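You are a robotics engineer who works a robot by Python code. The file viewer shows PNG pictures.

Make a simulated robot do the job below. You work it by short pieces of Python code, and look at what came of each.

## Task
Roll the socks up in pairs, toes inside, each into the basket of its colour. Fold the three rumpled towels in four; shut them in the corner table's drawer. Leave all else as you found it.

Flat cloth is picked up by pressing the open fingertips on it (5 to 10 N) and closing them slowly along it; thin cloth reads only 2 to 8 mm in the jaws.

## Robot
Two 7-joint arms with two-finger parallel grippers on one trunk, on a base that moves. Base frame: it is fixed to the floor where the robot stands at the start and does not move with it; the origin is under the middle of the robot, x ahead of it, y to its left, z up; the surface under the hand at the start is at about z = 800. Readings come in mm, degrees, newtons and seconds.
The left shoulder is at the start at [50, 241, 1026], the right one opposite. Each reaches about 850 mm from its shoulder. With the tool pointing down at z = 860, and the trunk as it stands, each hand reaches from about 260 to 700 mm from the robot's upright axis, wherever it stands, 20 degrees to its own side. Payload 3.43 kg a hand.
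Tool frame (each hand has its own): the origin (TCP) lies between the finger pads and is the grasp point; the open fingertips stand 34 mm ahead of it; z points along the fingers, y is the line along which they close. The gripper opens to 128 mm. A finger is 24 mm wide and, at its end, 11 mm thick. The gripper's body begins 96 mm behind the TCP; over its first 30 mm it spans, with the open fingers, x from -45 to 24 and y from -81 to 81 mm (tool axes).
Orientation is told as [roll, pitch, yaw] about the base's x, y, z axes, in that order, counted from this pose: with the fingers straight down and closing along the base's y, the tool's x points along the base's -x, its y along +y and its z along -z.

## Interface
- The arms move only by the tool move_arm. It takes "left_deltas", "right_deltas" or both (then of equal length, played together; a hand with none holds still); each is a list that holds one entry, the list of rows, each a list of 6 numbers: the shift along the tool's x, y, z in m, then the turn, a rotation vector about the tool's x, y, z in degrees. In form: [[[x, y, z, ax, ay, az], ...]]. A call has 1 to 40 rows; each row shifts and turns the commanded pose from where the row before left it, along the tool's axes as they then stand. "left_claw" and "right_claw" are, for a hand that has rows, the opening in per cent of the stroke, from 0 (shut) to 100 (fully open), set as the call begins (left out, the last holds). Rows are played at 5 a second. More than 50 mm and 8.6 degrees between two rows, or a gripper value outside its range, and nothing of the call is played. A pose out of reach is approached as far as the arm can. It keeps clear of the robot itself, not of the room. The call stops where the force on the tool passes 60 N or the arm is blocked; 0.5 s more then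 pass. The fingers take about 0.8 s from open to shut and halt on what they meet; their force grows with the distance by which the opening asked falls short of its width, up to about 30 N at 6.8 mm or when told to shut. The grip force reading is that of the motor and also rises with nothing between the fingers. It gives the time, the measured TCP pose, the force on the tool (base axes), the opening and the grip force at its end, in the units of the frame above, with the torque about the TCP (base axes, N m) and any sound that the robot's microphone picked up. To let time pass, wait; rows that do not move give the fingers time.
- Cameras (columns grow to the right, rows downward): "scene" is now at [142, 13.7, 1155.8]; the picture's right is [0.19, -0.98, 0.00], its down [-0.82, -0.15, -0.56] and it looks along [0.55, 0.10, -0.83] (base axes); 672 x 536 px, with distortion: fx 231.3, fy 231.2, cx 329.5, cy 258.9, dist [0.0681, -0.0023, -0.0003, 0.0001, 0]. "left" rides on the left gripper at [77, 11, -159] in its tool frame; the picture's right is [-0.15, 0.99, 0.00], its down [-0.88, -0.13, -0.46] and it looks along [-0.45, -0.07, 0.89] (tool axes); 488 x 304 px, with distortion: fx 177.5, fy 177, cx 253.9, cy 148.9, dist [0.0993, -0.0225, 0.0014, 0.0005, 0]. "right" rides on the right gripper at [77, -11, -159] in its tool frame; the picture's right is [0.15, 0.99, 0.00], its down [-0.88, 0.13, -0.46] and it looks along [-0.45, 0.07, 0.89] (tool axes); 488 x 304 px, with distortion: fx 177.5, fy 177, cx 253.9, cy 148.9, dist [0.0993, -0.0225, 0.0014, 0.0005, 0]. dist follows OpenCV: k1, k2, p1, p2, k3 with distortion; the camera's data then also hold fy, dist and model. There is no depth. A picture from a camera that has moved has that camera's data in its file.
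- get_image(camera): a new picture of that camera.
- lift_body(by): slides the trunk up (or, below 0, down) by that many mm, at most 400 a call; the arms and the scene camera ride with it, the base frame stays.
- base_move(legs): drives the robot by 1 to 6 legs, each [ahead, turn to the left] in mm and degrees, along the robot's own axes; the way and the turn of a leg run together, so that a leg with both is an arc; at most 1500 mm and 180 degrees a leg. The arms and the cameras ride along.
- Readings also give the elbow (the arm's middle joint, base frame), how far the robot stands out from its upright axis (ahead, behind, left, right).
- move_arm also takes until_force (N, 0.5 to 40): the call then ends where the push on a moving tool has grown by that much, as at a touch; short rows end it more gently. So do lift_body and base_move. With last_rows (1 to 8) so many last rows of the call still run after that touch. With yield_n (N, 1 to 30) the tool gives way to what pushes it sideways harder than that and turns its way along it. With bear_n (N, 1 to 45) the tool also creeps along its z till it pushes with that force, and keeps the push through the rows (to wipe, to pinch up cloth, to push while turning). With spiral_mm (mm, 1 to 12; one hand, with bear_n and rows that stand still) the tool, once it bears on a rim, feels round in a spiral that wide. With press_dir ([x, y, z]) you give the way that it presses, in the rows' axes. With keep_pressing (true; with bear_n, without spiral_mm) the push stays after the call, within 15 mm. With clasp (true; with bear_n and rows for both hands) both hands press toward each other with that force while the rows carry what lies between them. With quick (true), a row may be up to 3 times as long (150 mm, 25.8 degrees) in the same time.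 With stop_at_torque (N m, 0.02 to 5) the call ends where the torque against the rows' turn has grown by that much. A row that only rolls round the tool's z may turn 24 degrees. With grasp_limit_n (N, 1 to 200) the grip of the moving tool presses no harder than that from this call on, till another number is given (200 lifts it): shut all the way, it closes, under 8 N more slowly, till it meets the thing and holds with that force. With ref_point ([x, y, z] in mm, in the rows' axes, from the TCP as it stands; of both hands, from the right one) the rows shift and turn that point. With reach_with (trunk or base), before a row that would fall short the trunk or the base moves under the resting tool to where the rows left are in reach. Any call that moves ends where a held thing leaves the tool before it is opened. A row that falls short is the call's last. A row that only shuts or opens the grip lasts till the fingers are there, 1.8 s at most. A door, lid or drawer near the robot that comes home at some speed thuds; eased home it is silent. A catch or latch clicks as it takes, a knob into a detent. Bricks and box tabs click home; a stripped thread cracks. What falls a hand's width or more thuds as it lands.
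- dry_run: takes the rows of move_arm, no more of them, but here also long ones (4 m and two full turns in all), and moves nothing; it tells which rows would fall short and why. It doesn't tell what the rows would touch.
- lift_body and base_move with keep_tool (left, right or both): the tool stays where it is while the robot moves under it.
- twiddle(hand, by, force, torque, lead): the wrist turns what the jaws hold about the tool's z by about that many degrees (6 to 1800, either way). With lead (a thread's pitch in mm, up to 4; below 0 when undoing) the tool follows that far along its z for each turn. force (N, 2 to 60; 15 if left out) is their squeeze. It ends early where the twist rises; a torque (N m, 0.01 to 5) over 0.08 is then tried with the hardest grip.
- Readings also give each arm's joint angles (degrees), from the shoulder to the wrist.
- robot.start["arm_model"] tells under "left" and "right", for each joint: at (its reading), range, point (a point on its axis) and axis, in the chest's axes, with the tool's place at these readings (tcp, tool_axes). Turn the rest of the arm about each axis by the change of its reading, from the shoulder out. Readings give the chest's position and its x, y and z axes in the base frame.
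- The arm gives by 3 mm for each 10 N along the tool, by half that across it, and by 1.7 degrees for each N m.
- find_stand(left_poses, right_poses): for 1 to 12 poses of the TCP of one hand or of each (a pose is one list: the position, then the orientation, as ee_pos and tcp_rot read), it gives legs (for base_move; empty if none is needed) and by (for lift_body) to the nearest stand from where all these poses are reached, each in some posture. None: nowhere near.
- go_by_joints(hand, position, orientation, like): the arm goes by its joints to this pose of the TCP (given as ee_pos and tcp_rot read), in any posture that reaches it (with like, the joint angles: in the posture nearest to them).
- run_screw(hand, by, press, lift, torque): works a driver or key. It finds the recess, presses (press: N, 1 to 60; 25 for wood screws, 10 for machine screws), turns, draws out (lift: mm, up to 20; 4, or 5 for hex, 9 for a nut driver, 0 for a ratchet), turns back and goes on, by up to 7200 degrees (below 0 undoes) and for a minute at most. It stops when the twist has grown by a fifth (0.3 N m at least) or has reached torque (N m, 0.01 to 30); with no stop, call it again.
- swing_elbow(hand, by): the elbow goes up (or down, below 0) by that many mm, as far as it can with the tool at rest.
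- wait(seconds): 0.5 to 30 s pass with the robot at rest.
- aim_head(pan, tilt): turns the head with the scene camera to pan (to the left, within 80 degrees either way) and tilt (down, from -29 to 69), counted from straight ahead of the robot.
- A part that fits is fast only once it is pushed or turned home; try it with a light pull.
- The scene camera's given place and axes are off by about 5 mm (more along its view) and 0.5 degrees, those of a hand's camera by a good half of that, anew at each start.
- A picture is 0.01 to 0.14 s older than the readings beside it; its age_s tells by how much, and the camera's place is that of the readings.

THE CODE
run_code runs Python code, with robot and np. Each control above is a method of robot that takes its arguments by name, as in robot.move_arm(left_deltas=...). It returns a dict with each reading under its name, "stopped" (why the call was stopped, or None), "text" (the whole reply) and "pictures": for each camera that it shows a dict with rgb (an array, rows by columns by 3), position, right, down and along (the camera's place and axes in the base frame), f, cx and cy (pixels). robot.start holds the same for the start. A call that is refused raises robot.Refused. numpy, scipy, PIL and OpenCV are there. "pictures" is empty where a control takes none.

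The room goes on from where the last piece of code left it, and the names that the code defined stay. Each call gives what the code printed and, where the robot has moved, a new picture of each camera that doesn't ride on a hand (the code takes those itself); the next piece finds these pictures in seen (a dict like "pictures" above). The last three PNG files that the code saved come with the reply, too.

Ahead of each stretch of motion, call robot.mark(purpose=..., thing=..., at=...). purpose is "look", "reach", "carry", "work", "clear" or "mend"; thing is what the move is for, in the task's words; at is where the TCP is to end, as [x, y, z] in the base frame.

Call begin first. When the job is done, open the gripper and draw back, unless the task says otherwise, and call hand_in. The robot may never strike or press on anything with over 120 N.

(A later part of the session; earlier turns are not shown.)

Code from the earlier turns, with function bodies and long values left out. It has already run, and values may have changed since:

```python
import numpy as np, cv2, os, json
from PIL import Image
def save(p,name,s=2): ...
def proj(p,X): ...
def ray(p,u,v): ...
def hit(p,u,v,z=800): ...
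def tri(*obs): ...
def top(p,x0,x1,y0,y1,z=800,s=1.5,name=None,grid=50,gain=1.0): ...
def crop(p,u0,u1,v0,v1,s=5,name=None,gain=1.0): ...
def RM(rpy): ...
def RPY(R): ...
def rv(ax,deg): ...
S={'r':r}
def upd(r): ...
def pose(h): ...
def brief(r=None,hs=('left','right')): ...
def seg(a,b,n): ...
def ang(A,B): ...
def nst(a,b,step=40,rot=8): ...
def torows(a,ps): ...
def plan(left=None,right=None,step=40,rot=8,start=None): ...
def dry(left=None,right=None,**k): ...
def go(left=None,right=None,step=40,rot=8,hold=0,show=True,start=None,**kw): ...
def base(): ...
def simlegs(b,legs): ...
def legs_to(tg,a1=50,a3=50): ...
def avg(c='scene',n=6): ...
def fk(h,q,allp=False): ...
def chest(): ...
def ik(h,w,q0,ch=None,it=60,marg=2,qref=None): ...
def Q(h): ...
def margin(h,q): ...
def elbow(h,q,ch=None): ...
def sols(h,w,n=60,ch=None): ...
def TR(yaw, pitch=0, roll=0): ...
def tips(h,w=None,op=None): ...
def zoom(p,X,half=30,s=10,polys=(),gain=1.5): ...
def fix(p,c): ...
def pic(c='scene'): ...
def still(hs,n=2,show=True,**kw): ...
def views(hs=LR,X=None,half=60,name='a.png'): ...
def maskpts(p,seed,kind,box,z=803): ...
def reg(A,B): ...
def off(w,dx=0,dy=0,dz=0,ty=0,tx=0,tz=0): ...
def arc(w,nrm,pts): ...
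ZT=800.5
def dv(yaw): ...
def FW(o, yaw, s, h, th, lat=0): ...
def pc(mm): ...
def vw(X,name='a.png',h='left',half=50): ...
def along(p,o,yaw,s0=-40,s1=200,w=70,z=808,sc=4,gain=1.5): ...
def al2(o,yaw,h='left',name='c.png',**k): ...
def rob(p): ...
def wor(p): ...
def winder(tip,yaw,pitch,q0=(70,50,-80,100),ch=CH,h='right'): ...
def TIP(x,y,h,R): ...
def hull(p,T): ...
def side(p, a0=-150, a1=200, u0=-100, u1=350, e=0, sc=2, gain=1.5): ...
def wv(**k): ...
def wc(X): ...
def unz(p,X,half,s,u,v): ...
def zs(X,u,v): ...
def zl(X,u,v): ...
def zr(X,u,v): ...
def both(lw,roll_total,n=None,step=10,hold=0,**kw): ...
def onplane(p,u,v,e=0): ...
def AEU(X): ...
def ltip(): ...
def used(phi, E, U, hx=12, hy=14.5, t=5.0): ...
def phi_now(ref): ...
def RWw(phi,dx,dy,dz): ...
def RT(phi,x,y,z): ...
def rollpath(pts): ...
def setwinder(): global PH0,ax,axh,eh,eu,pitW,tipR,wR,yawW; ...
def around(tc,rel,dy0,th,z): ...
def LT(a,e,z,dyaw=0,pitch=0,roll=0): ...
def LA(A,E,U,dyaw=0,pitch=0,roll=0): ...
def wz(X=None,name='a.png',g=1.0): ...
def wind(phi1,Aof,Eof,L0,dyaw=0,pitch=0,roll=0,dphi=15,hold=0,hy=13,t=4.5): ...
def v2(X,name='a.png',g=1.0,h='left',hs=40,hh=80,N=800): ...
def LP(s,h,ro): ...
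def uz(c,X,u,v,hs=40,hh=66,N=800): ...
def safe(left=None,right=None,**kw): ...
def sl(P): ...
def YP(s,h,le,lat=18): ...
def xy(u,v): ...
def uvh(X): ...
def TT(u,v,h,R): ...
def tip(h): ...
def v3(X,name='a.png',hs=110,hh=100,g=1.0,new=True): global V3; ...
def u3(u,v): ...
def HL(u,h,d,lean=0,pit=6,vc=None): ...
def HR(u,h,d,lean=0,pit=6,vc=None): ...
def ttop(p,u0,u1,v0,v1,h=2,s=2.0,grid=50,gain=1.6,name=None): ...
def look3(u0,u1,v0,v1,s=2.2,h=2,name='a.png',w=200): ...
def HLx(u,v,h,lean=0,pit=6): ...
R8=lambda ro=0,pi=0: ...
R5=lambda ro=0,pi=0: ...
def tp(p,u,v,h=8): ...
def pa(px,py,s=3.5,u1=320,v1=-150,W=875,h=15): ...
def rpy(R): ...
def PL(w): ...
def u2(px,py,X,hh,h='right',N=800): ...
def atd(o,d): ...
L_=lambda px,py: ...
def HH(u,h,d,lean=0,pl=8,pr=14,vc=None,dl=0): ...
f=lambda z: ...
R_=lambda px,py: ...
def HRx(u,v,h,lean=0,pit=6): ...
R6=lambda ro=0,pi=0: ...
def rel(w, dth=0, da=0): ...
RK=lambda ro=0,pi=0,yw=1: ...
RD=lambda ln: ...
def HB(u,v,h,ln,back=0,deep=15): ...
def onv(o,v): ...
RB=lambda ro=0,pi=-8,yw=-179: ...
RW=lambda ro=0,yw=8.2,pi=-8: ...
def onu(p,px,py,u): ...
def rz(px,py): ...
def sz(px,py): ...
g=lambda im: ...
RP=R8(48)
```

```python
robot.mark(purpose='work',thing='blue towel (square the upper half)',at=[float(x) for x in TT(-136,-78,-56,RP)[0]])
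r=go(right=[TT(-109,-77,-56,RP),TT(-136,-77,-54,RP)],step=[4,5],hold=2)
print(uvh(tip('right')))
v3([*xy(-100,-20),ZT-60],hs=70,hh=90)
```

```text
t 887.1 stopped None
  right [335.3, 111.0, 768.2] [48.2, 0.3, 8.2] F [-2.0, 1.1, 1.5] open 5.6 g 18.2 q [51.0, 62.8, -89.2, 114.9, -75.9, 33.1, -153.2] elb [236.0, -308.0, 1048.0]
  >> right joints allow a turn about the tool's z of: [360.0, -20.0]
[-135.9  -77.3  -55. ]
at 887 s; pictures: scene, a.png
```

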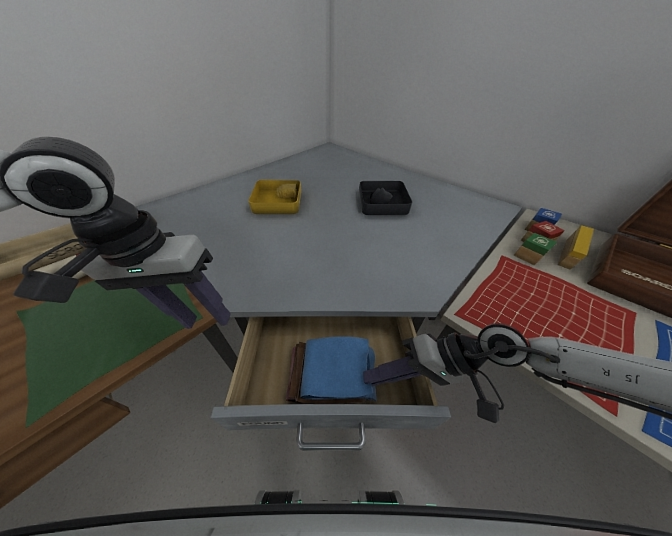

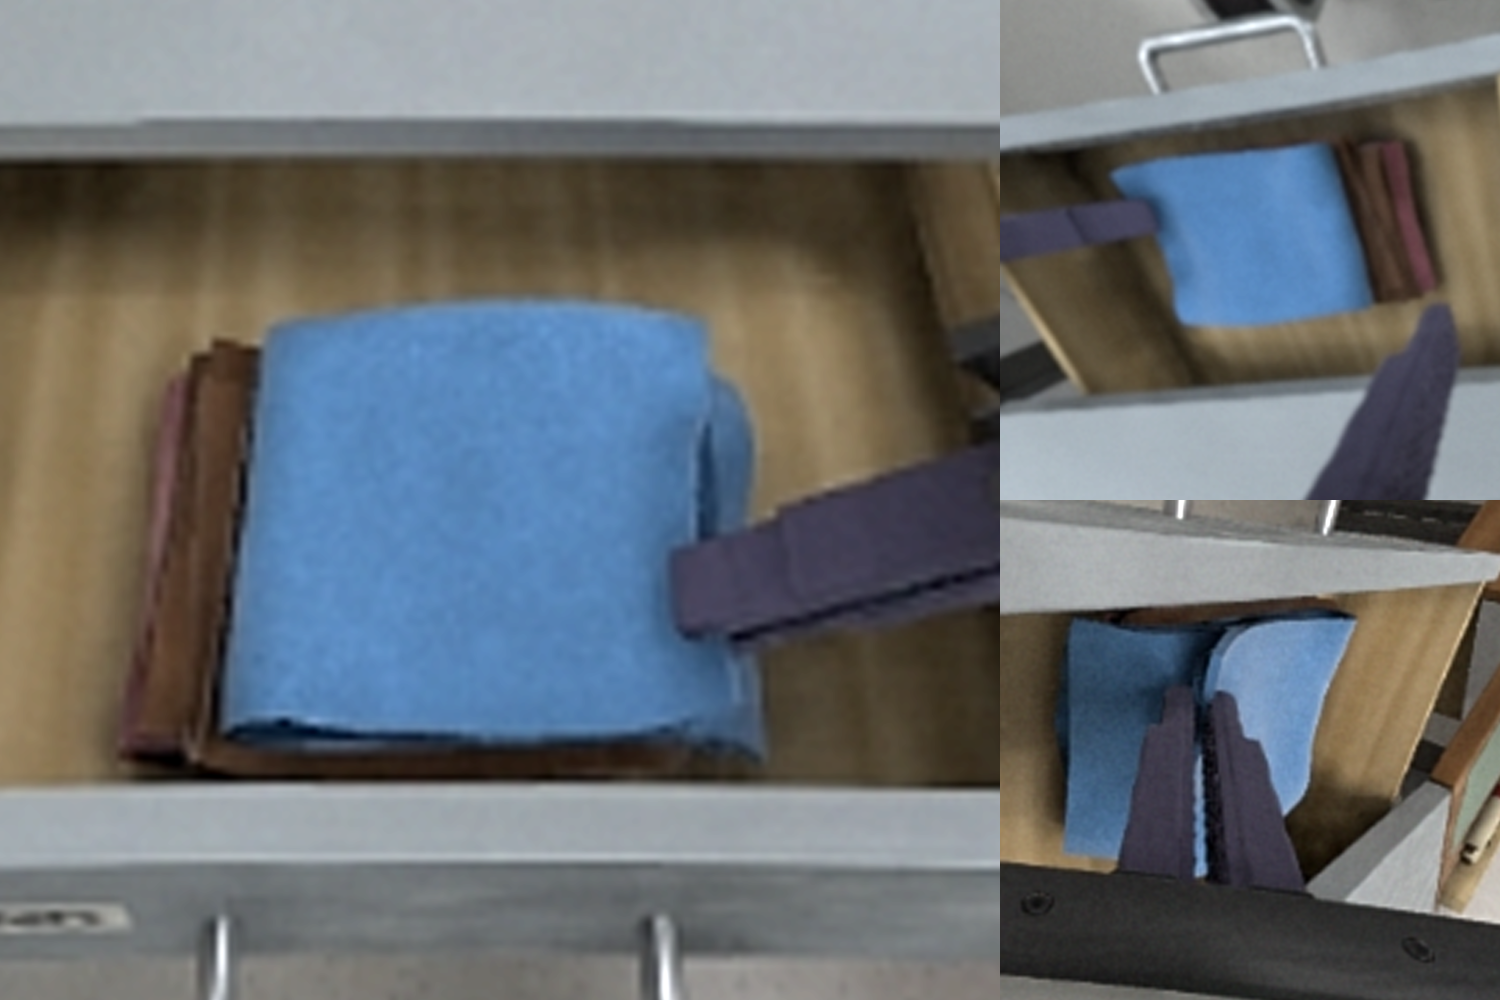

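```python
mid=TT(-185,-105,35,TR(-35,3,18))
robot.mark(purpose='clear',thing='blue towel',at=[float(x) for x in mid[0]])
r=go(right=[TT(-136,-80,-57,RP)],step=1.0,right_claw=30/1.28,show=False)
r=safe(right=[TT(-136,-99,-41,RP),TT(-142,-118,-5,R8(40)),mid],step=[8,20,26],hold=1)
print(uvh(tip('right')))
v3([*xy(-120,0),ZT-70],hs=85,hh=110)
```

```text
NOT MOVED: right hand would fall short: row 5, 6, 7 (row 5: joint 4 at its end (1 is at the shoulder); short by 5.0 mm and 3.0 degrees; the last pose is in reach with the trunk moved by -250.0 mm; with reach_with the robot looks for a place from which the rows are in reach)
[-136.7  -79.6  -56. ]
at 888 s; pictures: scene, a.png
```

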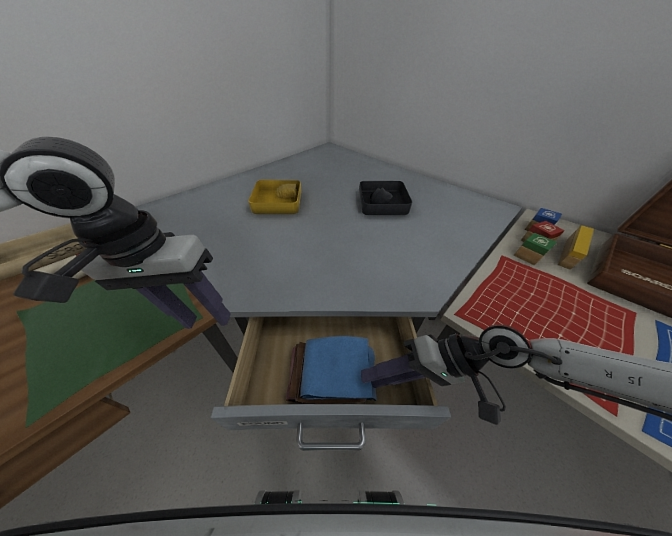

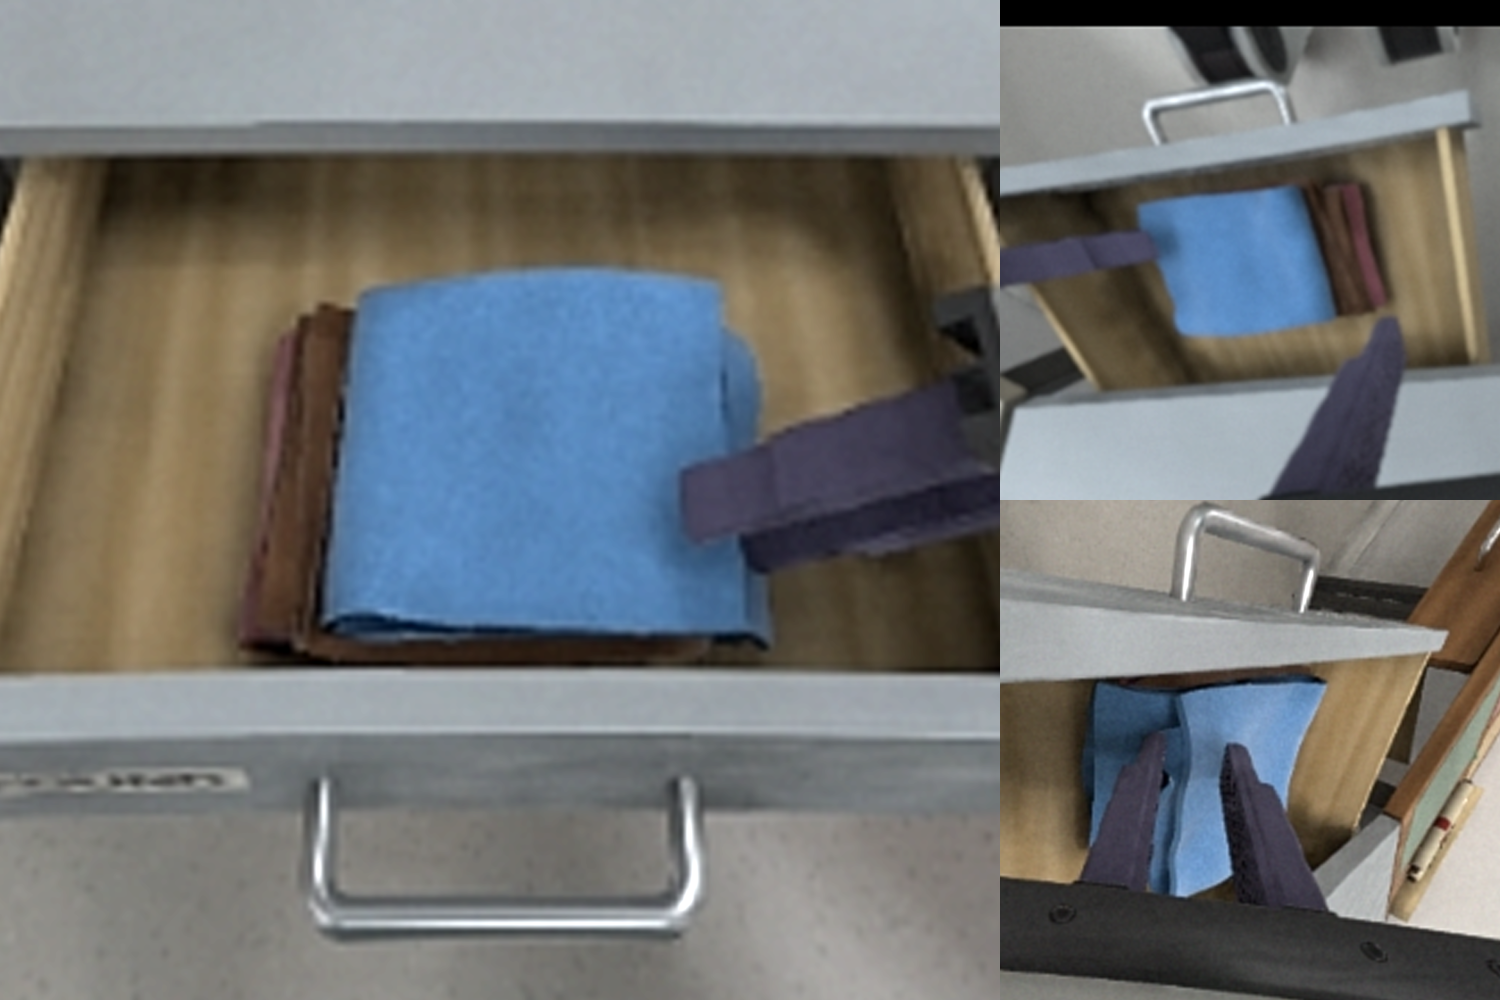

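```python
X,e=tri(u3(328,915),(u3(1262,90)[0],*u3(1278,90)[1:]),u3(1310,552)); print('handle left corner',uvh(X),e)
X,e=tri(u3(685,915),u3(1150,107),u3(1203,513)); print('handle right corner',uvh(X),e)
out=[TT(-136,-96,-42,RP),TT(-134,-98,-14,R8(34)),TT(-150,-55,5,TR(-25,0,14))]
app=[TT(-205,-10,8,TR(-62,0,5)),HB(-237,8,-92,2,back=90),HB(-237,8,-92,2)]
shut=[HB(-183,8,-92,10),HB(-100,8,-92,22),HB(-40,8,-92,31),HB(-18,8,-92,32)]
dry(right=out+app+shut,step=60,rot=12)
```

```text
handle left corner [-239.8   60.8  -96.5] [3.8, 1.8, 3.0]
handle right corner [-240.7  -57.4  -90.7] [4.0, 2.9, 1.3]
every row is in reach
at 888 s; pictures: scene
```

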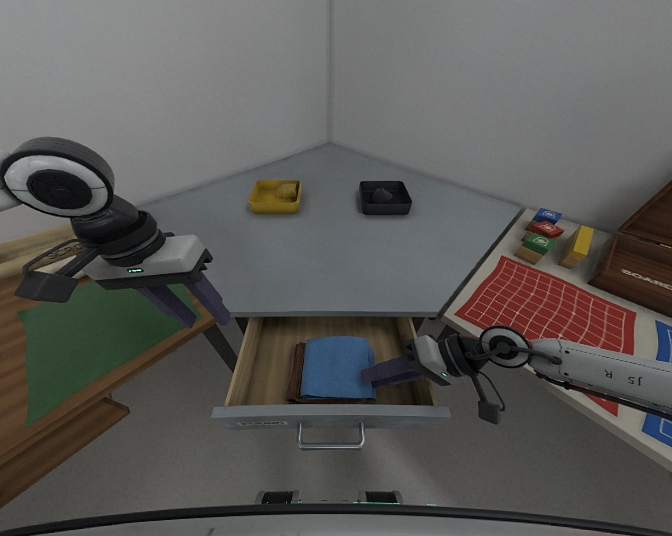

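```python
app=[TT(-205,-10,10,TR(-62,0,6)),HB(-240,6,-93,5,back=92)]
d=robot.dry_run(**plan(right=out+app+[HB(-240,6,-93,5)]+shut,step=60,rot=12))['text']; print(d)
if 'every row is in reach' in d:
    r=go(right=out[:2],step=[8,16],rot=6,show=False)
    robot.mark(purpose='reach',thing="corner table's drawer handle",at=[float(x) for x in HB(-240,6,-93,5)[0]])
    r=go(right=out[2:]+app,step=[26,26,20],hold=1)
    print(uvh(tip('right')))
    v3([*xy(-150,0),ZT-70],hs=85,hh=120)
```

```text
every row is in reach
t 892.9 stopped None
  right [206.6, 202.2, 818.1] [5.0, -0.1, -81.7] F [0.6, 0.1, 0.7] open 29.8 g 0.0 q [67.1, 7.9, -96.7, 129.0, -118.1, 99.4, 30.2] elb [361.0, -43.0, 1026.0]
  >> right joints allow a turn about the tool's z of: [0.0, 0.0]
[-247.1    5.9  -16.3]
at 893 s; pictures: scene, a.png
```

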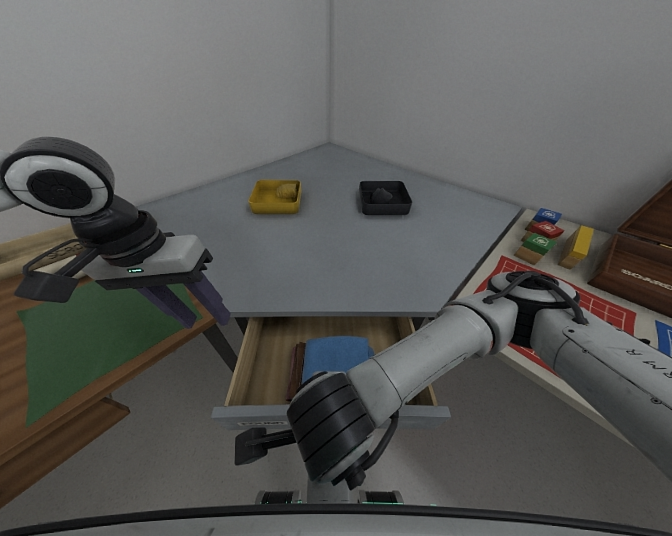

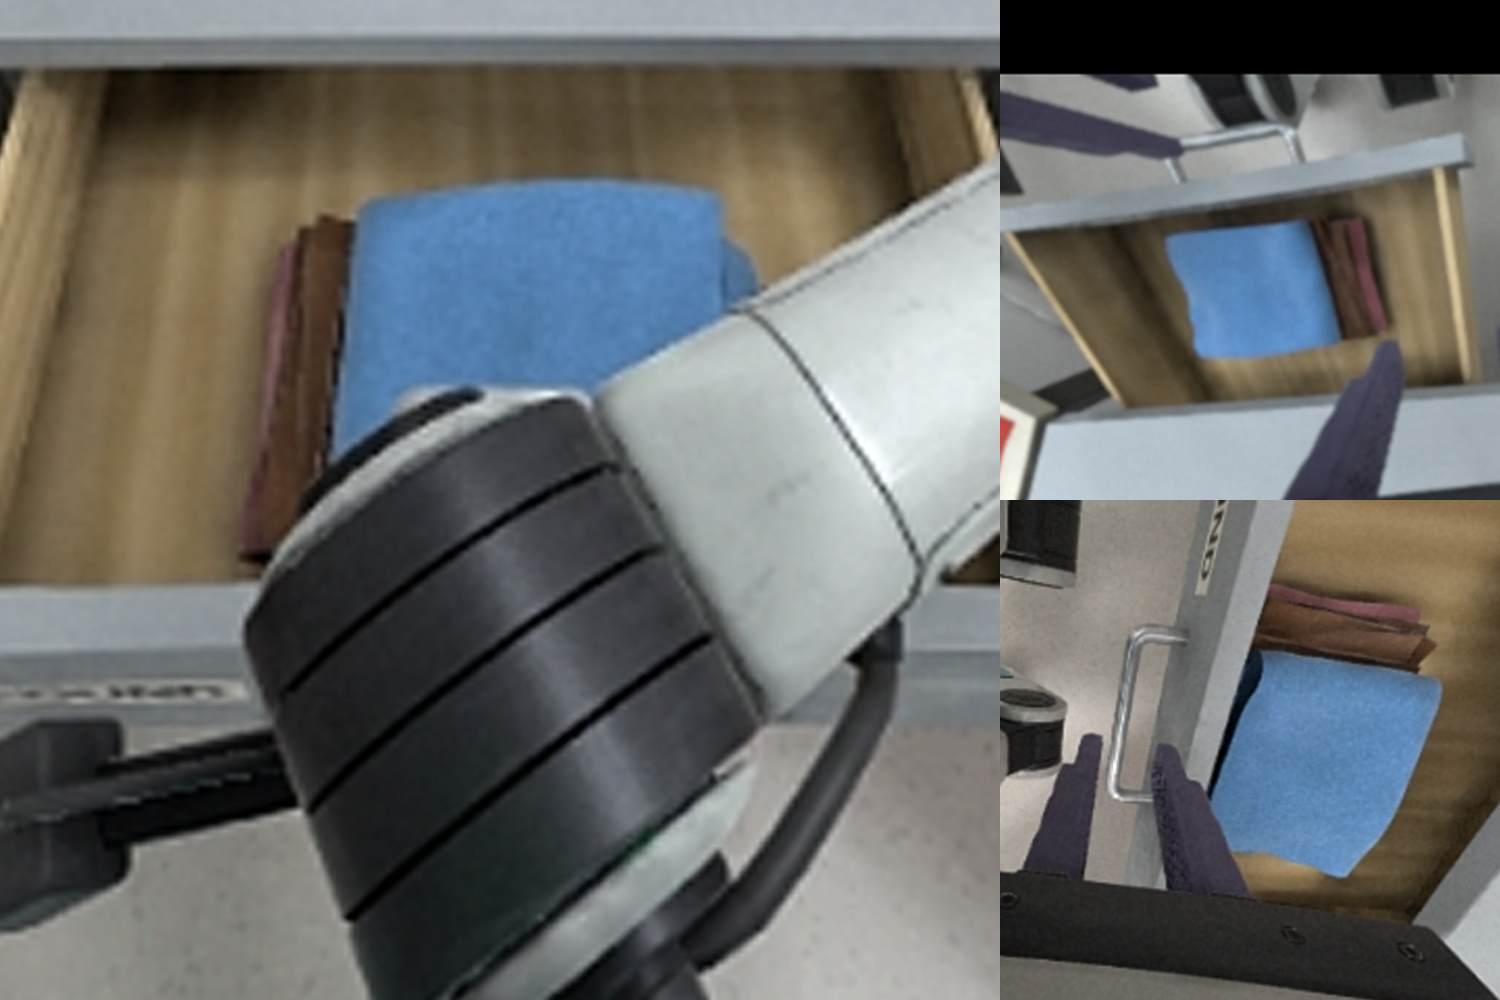

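```python
for cc in('right','left'): S[cc]=avg(cc,6)
for nm,obs in [('far right',[(720,195),(1198,355),(1340,876)]),('far mid',[(570,180),(1250,358),(1407,785)]),('far left',[(362,205),(1338,340),(1440,685)])]:
    X,e=tri(*[u3(*q) for q in obs]); print(nm,uvh(X),e)
Xc=np.array([*xy(-100,-10),ZT-60])
g=lambda im:(255*(im/255.)**.85).astype(np.uint8)
Image.fromarray(g(np.hstack([zoom(S['left'],Xc,55,8,gain=1.6),cv2.resize(zoom(S['right'],Xc,80,6,gain=1.6),(880,880))]))).save('b.png')
# bar in the right camera, on the plane h=-93
print([uvh(hit(*u3(*q),z=ZT-93)).round(1) for q in[(1134,640),(1124,715),(1115,790)]])
```

```text
far right [-48.5 -92.3 -47.7] [5.8, 3.2, 5.7]
far mid [-42.9 -19.9 -41. ] [8.4, 8.5, 16.1]
far left [-41.8  60.5 -66.4] [3.6, 3.9, 0.9]
[array([-243.1,   60. ,  -93. ]), array([-242.3,    9. ,  -93. ]), array([-240.5,  -53.9,  -93. ])]
at 893 s; pictures: b.png
```

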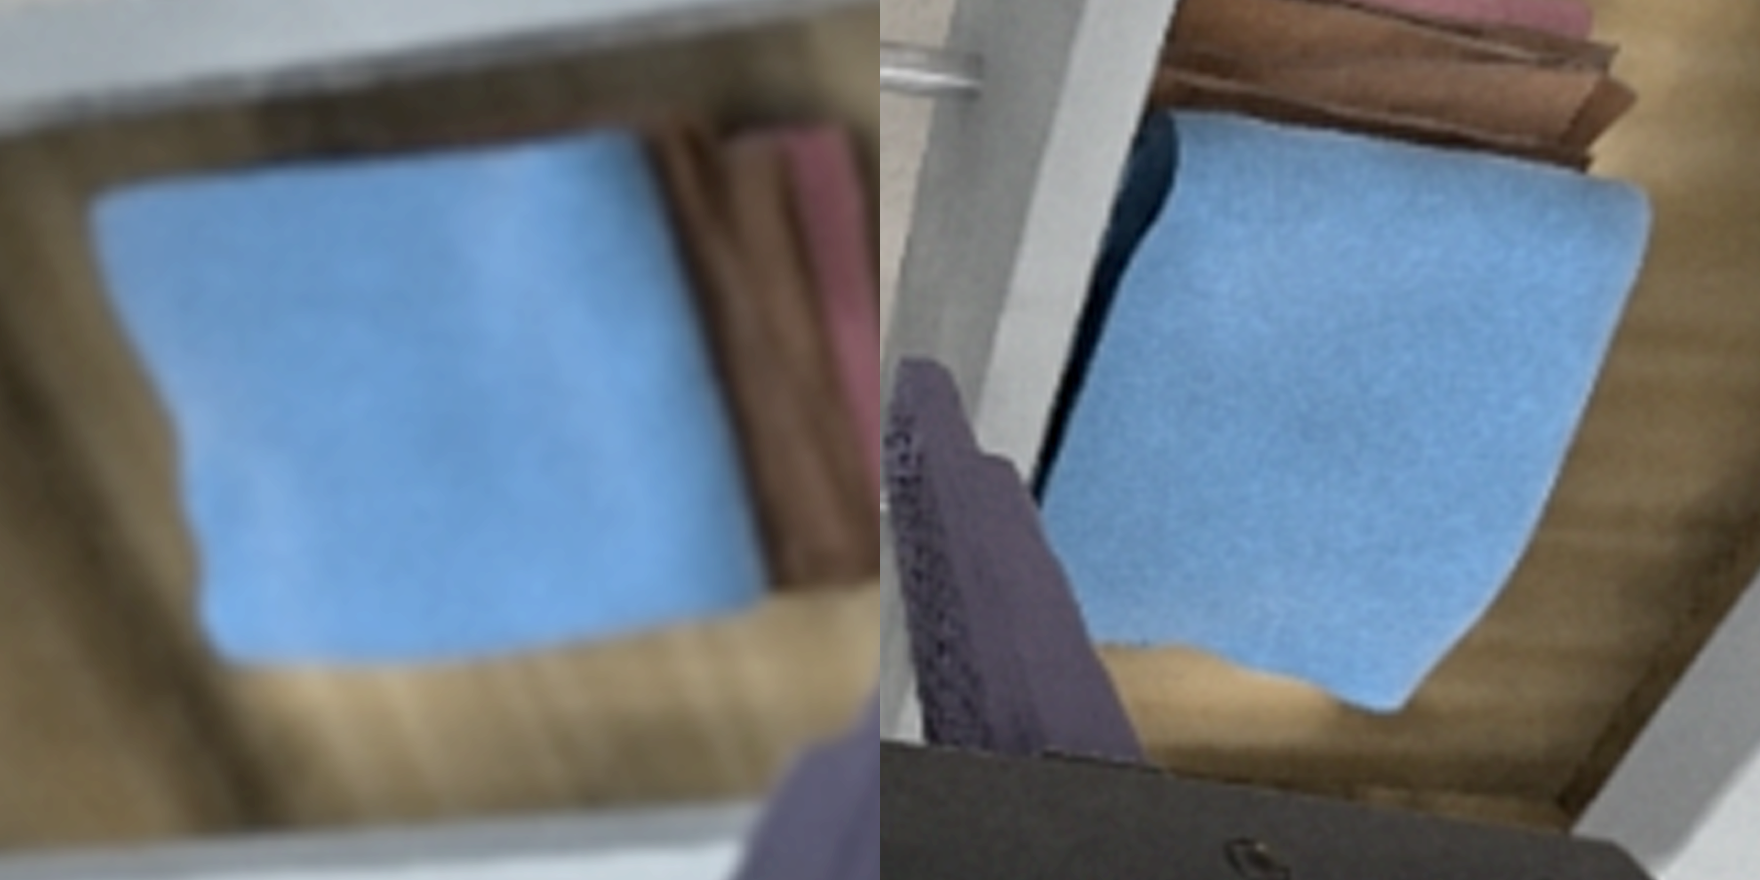

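```python
r=go(right=[HB(-241,6,-93,5,back=30),HB(-241,6,-93,5)],step=[20,10],show=False)
print(r['stopped'],r['right_contact_force'])
if not r['stopped']:
    r=still(['right'],5,right_claw=0,grasp_limit_n=16)
print(uvh(tip('right')))
v2([*xy(-240,6),ZT-93],h='right',hs=85,hh=70)
```

```text
None [0.6, 0.6, 0.1]
t 897.1 stopped None
  right [214.6, 203.3, 726.5] [4.9, 0.2, -81.4] F [0.0, 0.9, 0.2] open 11.8 g 15.2 q [60.6, 10.3, -107.4, 119.5, -130.8, 88.3, 24.7] elb [344.0, -60.0, 992.0]
  >> right joints allow a turn about the tool's z of: [180.0, -30.0]
[-239.1    6.  -107.9]
at 897 s; pictures: scene, a.png
```

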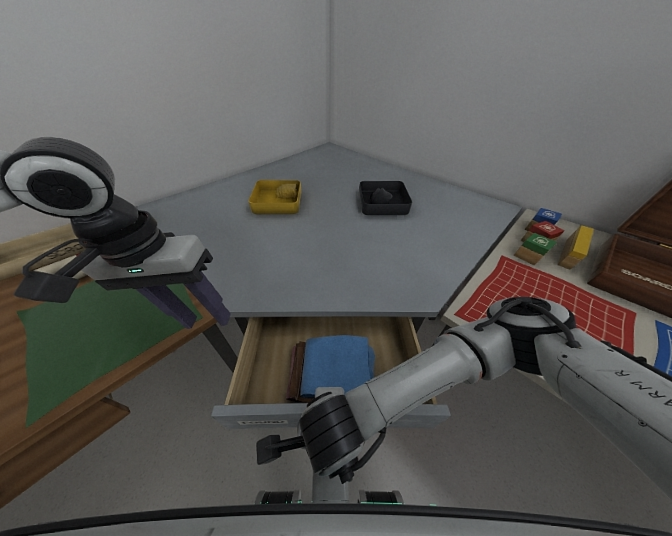

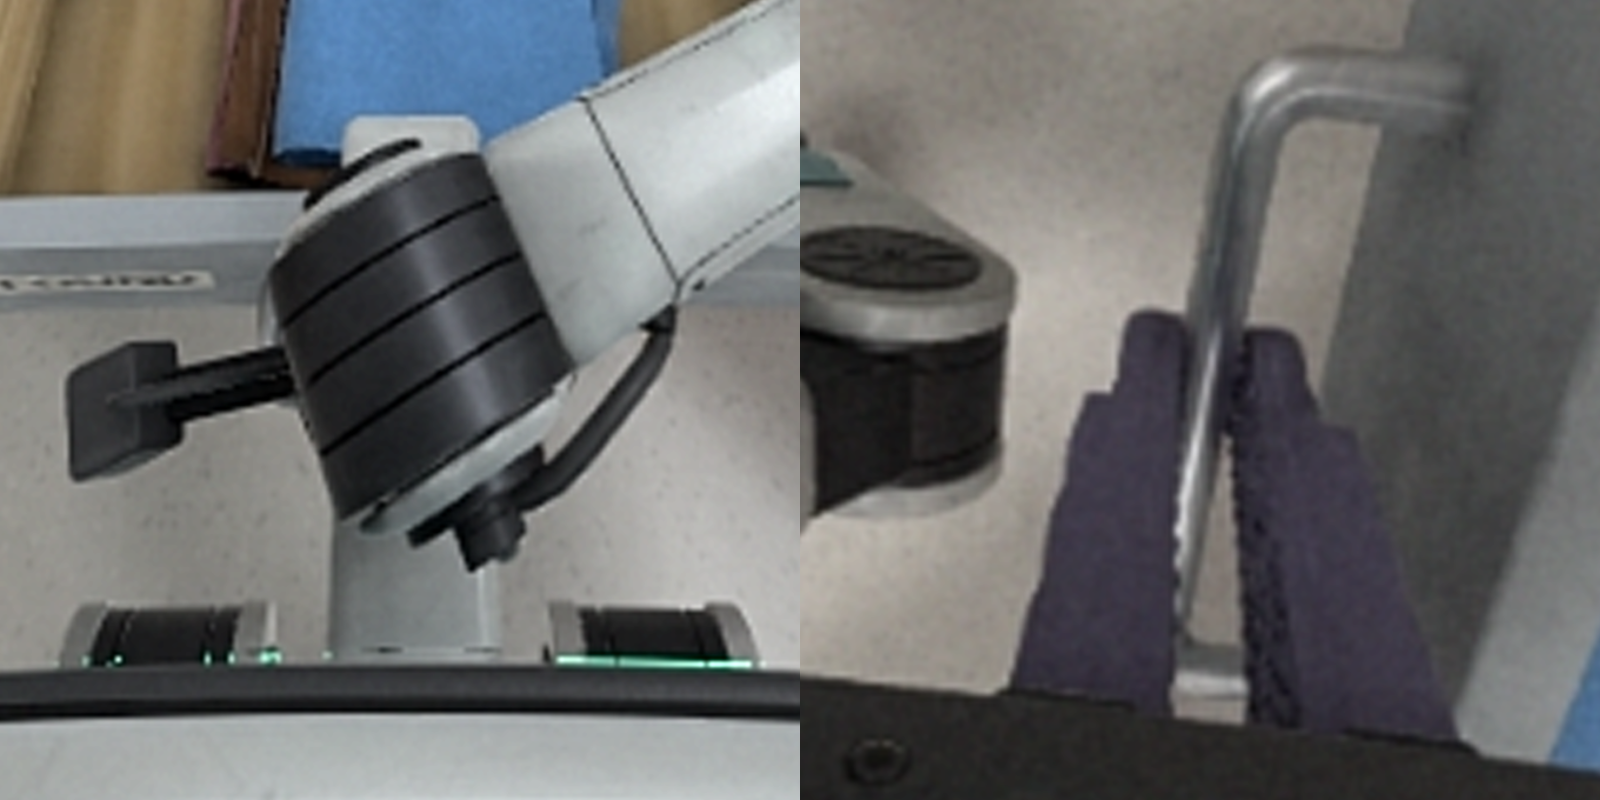

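```python
robot.mark(purpose='work',thing="corner table's drawer (shut it)",at=[float(x) for x in HB(-23,6,-93,32)[0]])
r=go(right=[HB(-228,6,-93,6),HB(-183,6,-93,11),HB(-125,6,-93,19)],step=[7,15,15],hold=1)
print(uvh(tip('right')))
v3([*xy(-40,0),ZT-50],hs=100,hh=110)
```

```text
t 899.3 stopped None
  right [324.3, 219.5, 725.5] [18.8, -0.2, -81.7] F [-1.9, 3.3, -0.5] open 12.1 g 14.8 q [65.8, 11.2, -108.3, 111.1, -139.0, 85.0, 19.3] elb [357.0, -63.0, 1017.0]
  >> right joints allow a turn about the tool's z of: [180.0, -190.0]
[-120.2    6.2 -107.2]
at 899 s; pictures: scene, a.png
```

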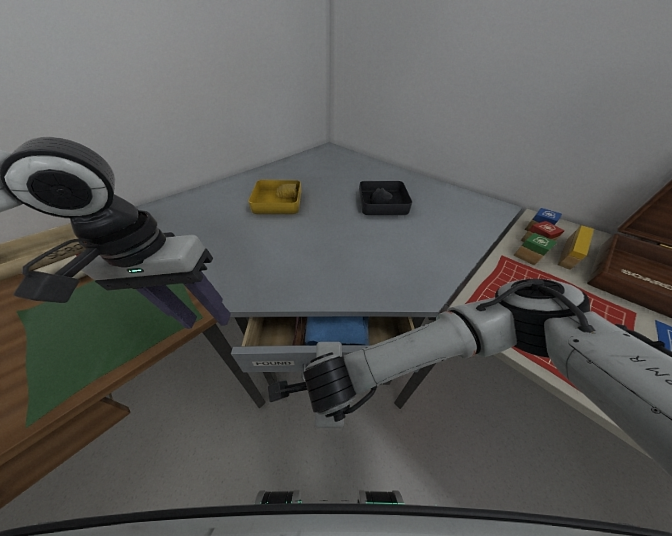

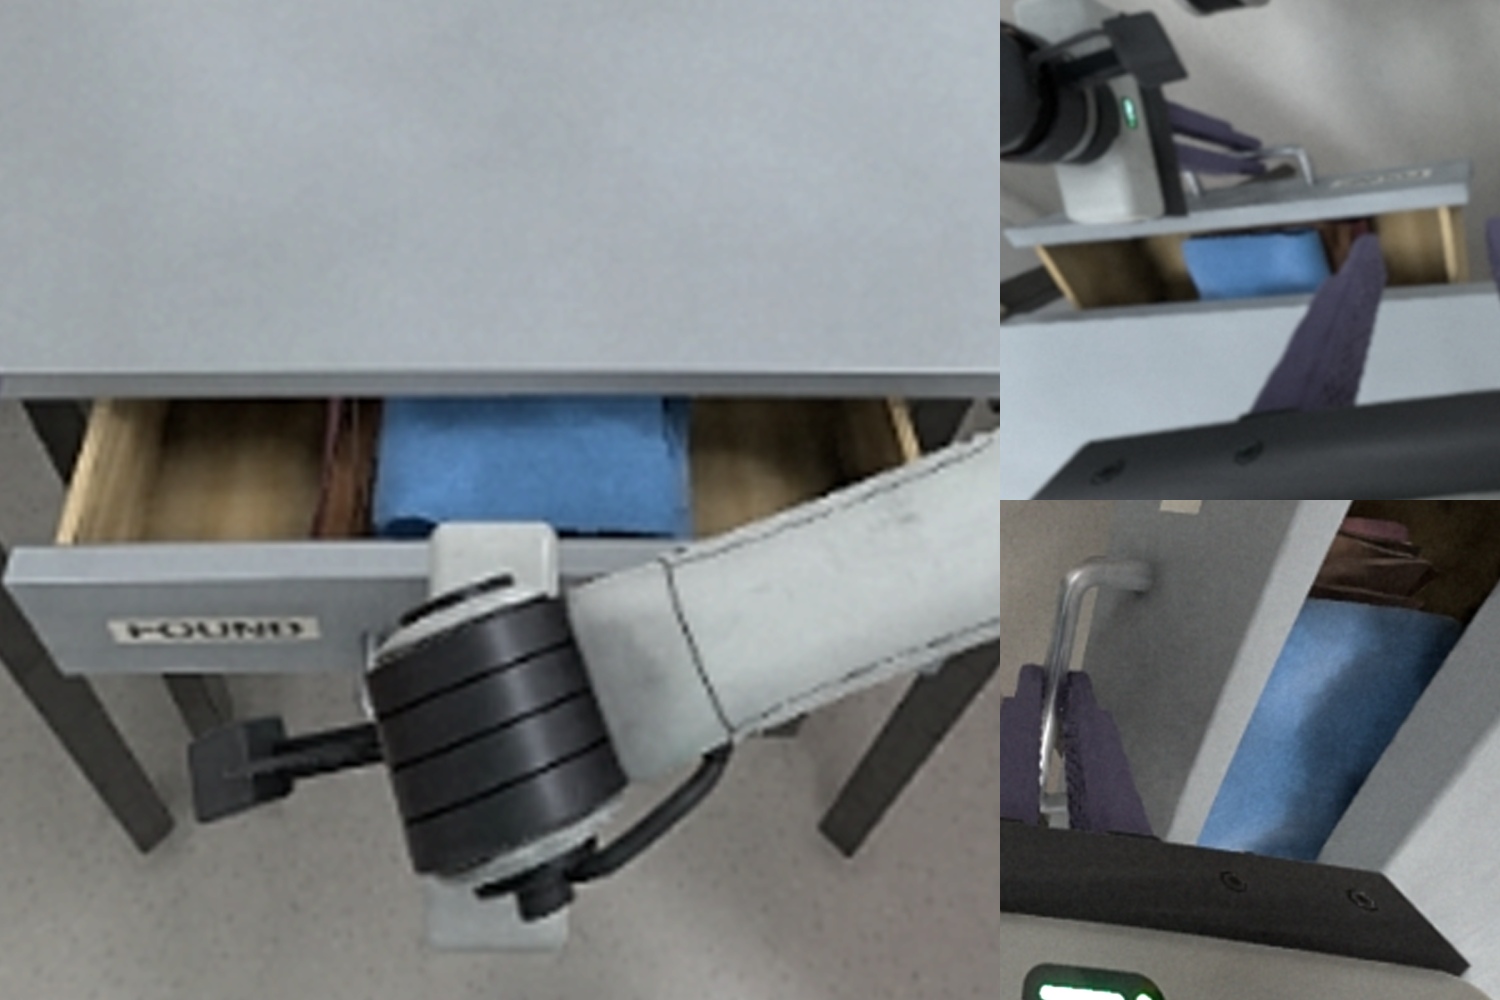

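```python
r=go(right=[HB(-60,6,-93,29),HB(-38,6,-93,32)],step=[14,8])
if not r['stopped']:
    r=go(right=[HB(-15,6,-93,32)],step=2.5,until_force=7)
p,R=pose('right'); print('bar at',uvh(p+19*R[:,2]))
v3([*xy(0,0),ZT-50],hs=110,hh=120)
```

```text
t 901.3 stopped None
  right [406.1, 231.1, 723.9] [32.0, 0.2, -81.5] F [-1.8, 4.3, 1.5] open 12.1 g 14.7 q [67.5, 10.8, -111.3, 103.5, -150.6, 80.6, 18.8] elb [361.0, -61.0, 1024.0]
  >> right joints allow a turn about the tool's z of: [170.0, -220.0]
t 903.6 stopped stopped in row 9 (right hand): the force on the tool changed by as much as was asked; the commanded pose now lies on the row's line, as far along as the tool got
  right [420.1, 233.2, 723.9] [32.1, 0.1, -81.3] F [-2.2, 3.0, 0.9] open 11.8 g 14.5 q [68.1, 10.8, -110.7, 101.3, -149.8, 78.8, 16.9] elb [362.0, -61.0, 1027.0]
  >> right joints allow a turn about the tool's z of: [170.0, -220.0] | stopped in row 9 (right hand): the force on the tool changed by as much as was asked; the commanded pose now lies on the row's line, as far along as the tool got
bar at [-24.3   6.3 -92.7]
at 904 s; pictures: scene, a.png
```

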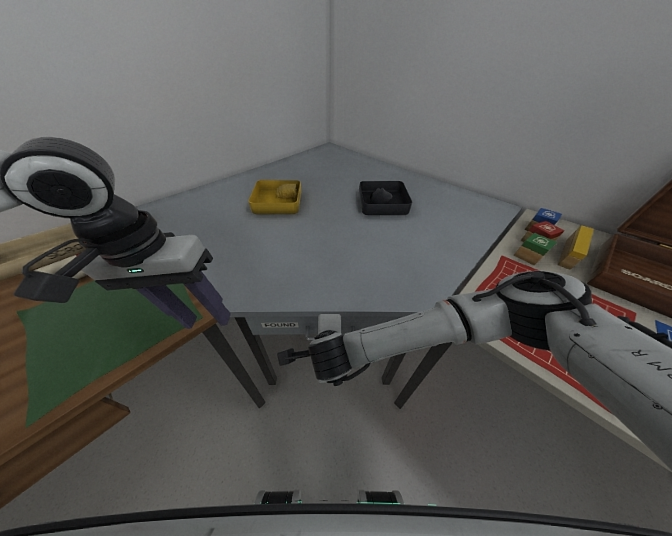

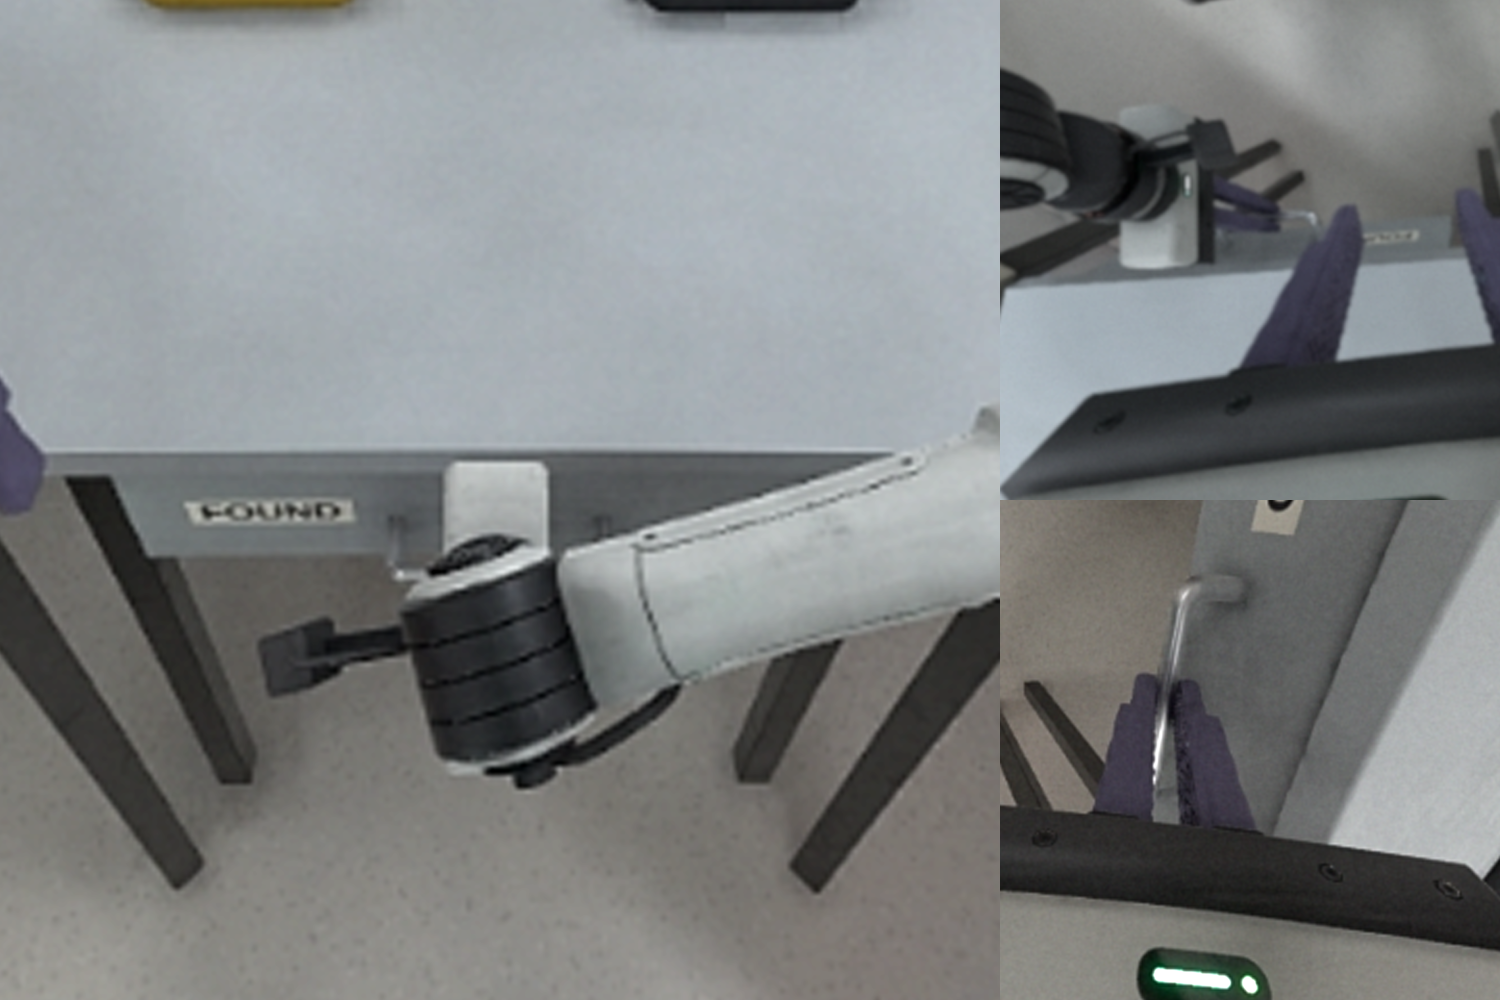

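```python
r=go(right=[HB(-22,6,-93,32)],step=1.5,hold=1)
fin=TT(-170,-215,120,TR(-50,0,8))
robot.mark(purpose='clear',thing="corner table's drawer",at=[float(x) for x in fin[0]])
r=still(['right'],3,right_claw=28/1.28,show=False); print(r['right_opening'],r['right_contact_force'])
w=[HB(-22.5,6,-93,32,back=45),HB(-25,4,-93,31,back=100),TT(-115,-70,50,TR(-72,0,20)),fin]
d=robot.dry_run(**plan(right=w,step=60,rot=12))['text']; print(d)
r=go(right=w[:1],step=12,hold=1)
v2([*xy(-23,6),ZT-93],h='right',hs=60,hh=70)
```

```text
t 904.3 stopped None
  right [420.2, 233.2, 724.0] [31.9, 0.1, -81.9] F [-7.0, 5.2, 0.7] open 12.1 g 15.2 q [68.0, 10.7, -110.5, 101.0, -149.4, 79.0, 17.0] elb [362.0, -60.0, 1027.0]
  >> right joints allow a turn about the tool's z of: [170.0, -220.0]
27.9 [0.2, 1.2, 0.8]
right hand would fall short: row 6, 7 (row 6: joint 4 at its end (1 is at the shoulder); short by 44.0 mm and 6.0 degrees; the last pose is in reach with the trunk moved by -100.0 mm; with reach_with the robot looks for a place from which the rows are in reach)
t 907.5 stopped None
  right [400.8, 228.8, 761.3] [32.1, 0.0, -83.6] F [0.4, 1.7, 0.4] open 27.9 g 0.0 q [70.2, 11.1, -108.0, 108.5, -146.9, 86.7, 19.8] elb [367.0, -61.0, 1039.0]
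  >> right joints allow a turn about the tool's z of: [170.0, -180.0]
at 908 s; pictures: scene, a.png
```

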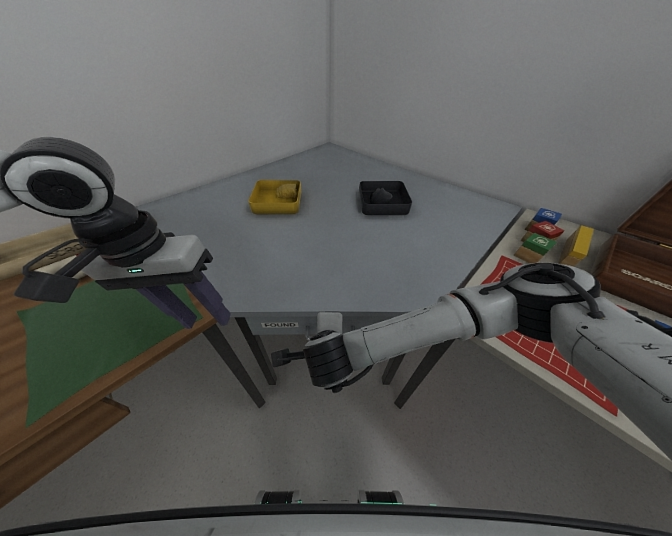

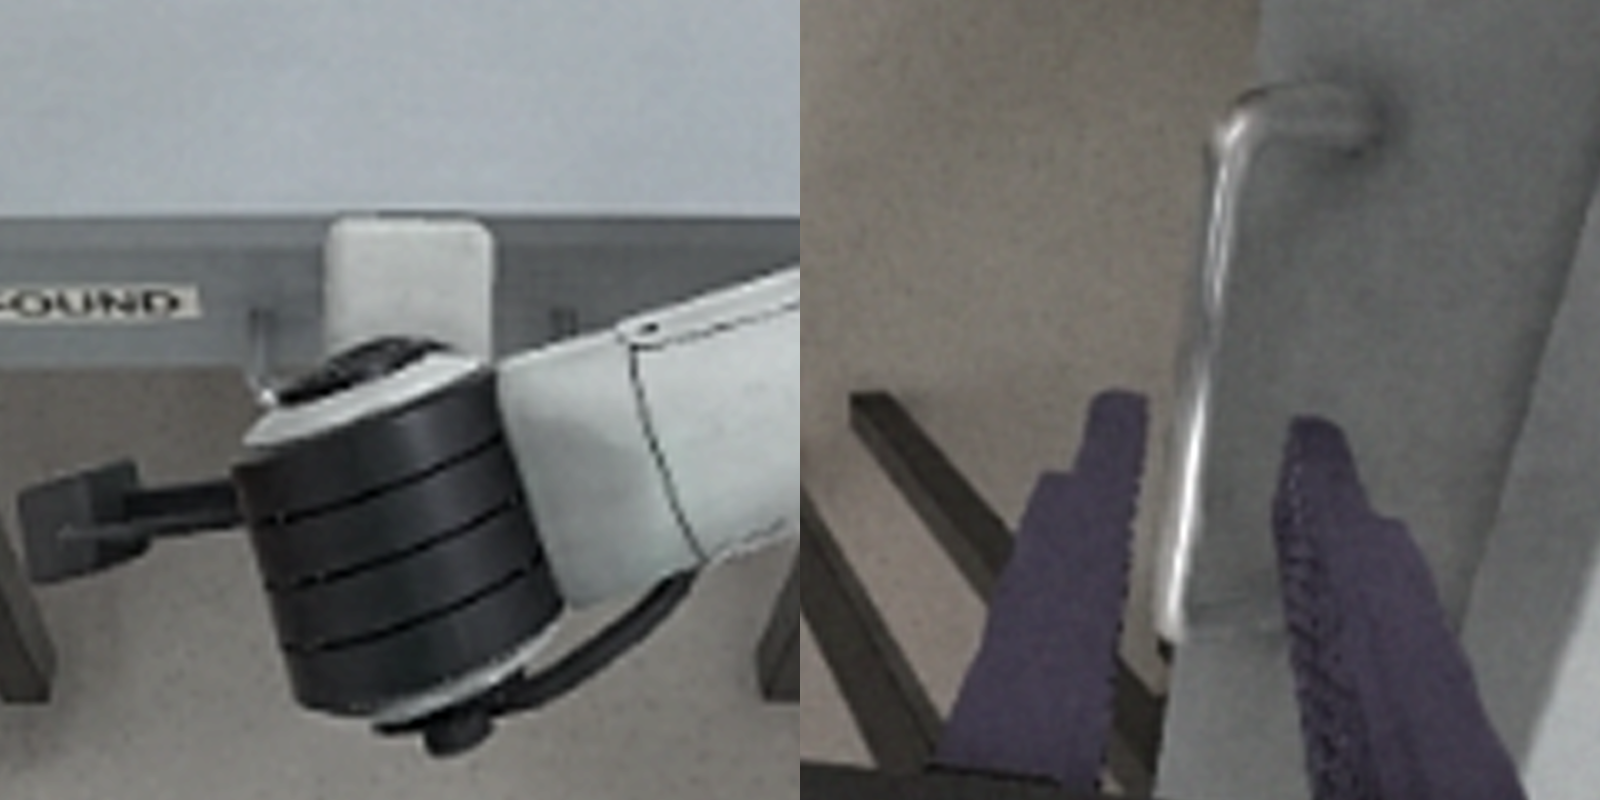

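```python
fin=TT(-85,-225,125,TR(-45,0,0))
robot.mark(purpose='clear',thing="corner table's drawer",at=[float(x) for x in fin[0]])
w=[HB(-25,2,-93,29,back=115),TT(-85,-65,62,TR(-72,0,14)),fin]
d=robot.dry_run(**plan(right=w,step=60,rot=12))['text']; print(d)
if 'every row is in reach' in d:
    r=go(right=w[:1],step=24,show=False)
    r=go(right=w[1:],step=[32,36],right_claw=70,hold=1)
    for cc in('scene','left','right'): S[cc]=avg(cc,6)
    im=np.clip(S['scene']['rgb'].astype(float)*1.6,0,255).astype(np.uint8)
    Image.fromarray(cv2.resize(im,None,fx=2.2,fy=2.2,interpolation=cv2.INTER_CUBIC)).save('a.png')
    Image.fromarray(cv2.resize(np.clip(S['scene']['rgb'][165:230,235:425].astype(float)*2.0,0,255).astype(np.uint8),None,fx=9,fy=9,interpolation=cv2.INTER_CUBIC)).save('b.png')
    Image.fromarray(np.hstack([cv2.resize(np.clip(S[c]['rgb']*1.4,0,255).astype(np.uint8),None,fx=2,fy=2,interpolation=cv2.INTER_CUBIC) for c in('left','right')])).save('c.png')
```

```text
every row is in reach
t 911.1 stopped None
  right [403.9, -2.3, 959.7] [-0.1, 0.4, -44.9] F [0.5, 0.6, -0.5] open 89.3 g 0.1 q [90.7, 56.7, -81.9, 120.6, -84.8, 97.1, -62.7] elb [296.0, -281.0, 1156.0]
  >> right joints allow a turn about the tool's z of: [230.0, -110.0]
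at 911 s; pictures: scene, a.png, b.png, c.png
```

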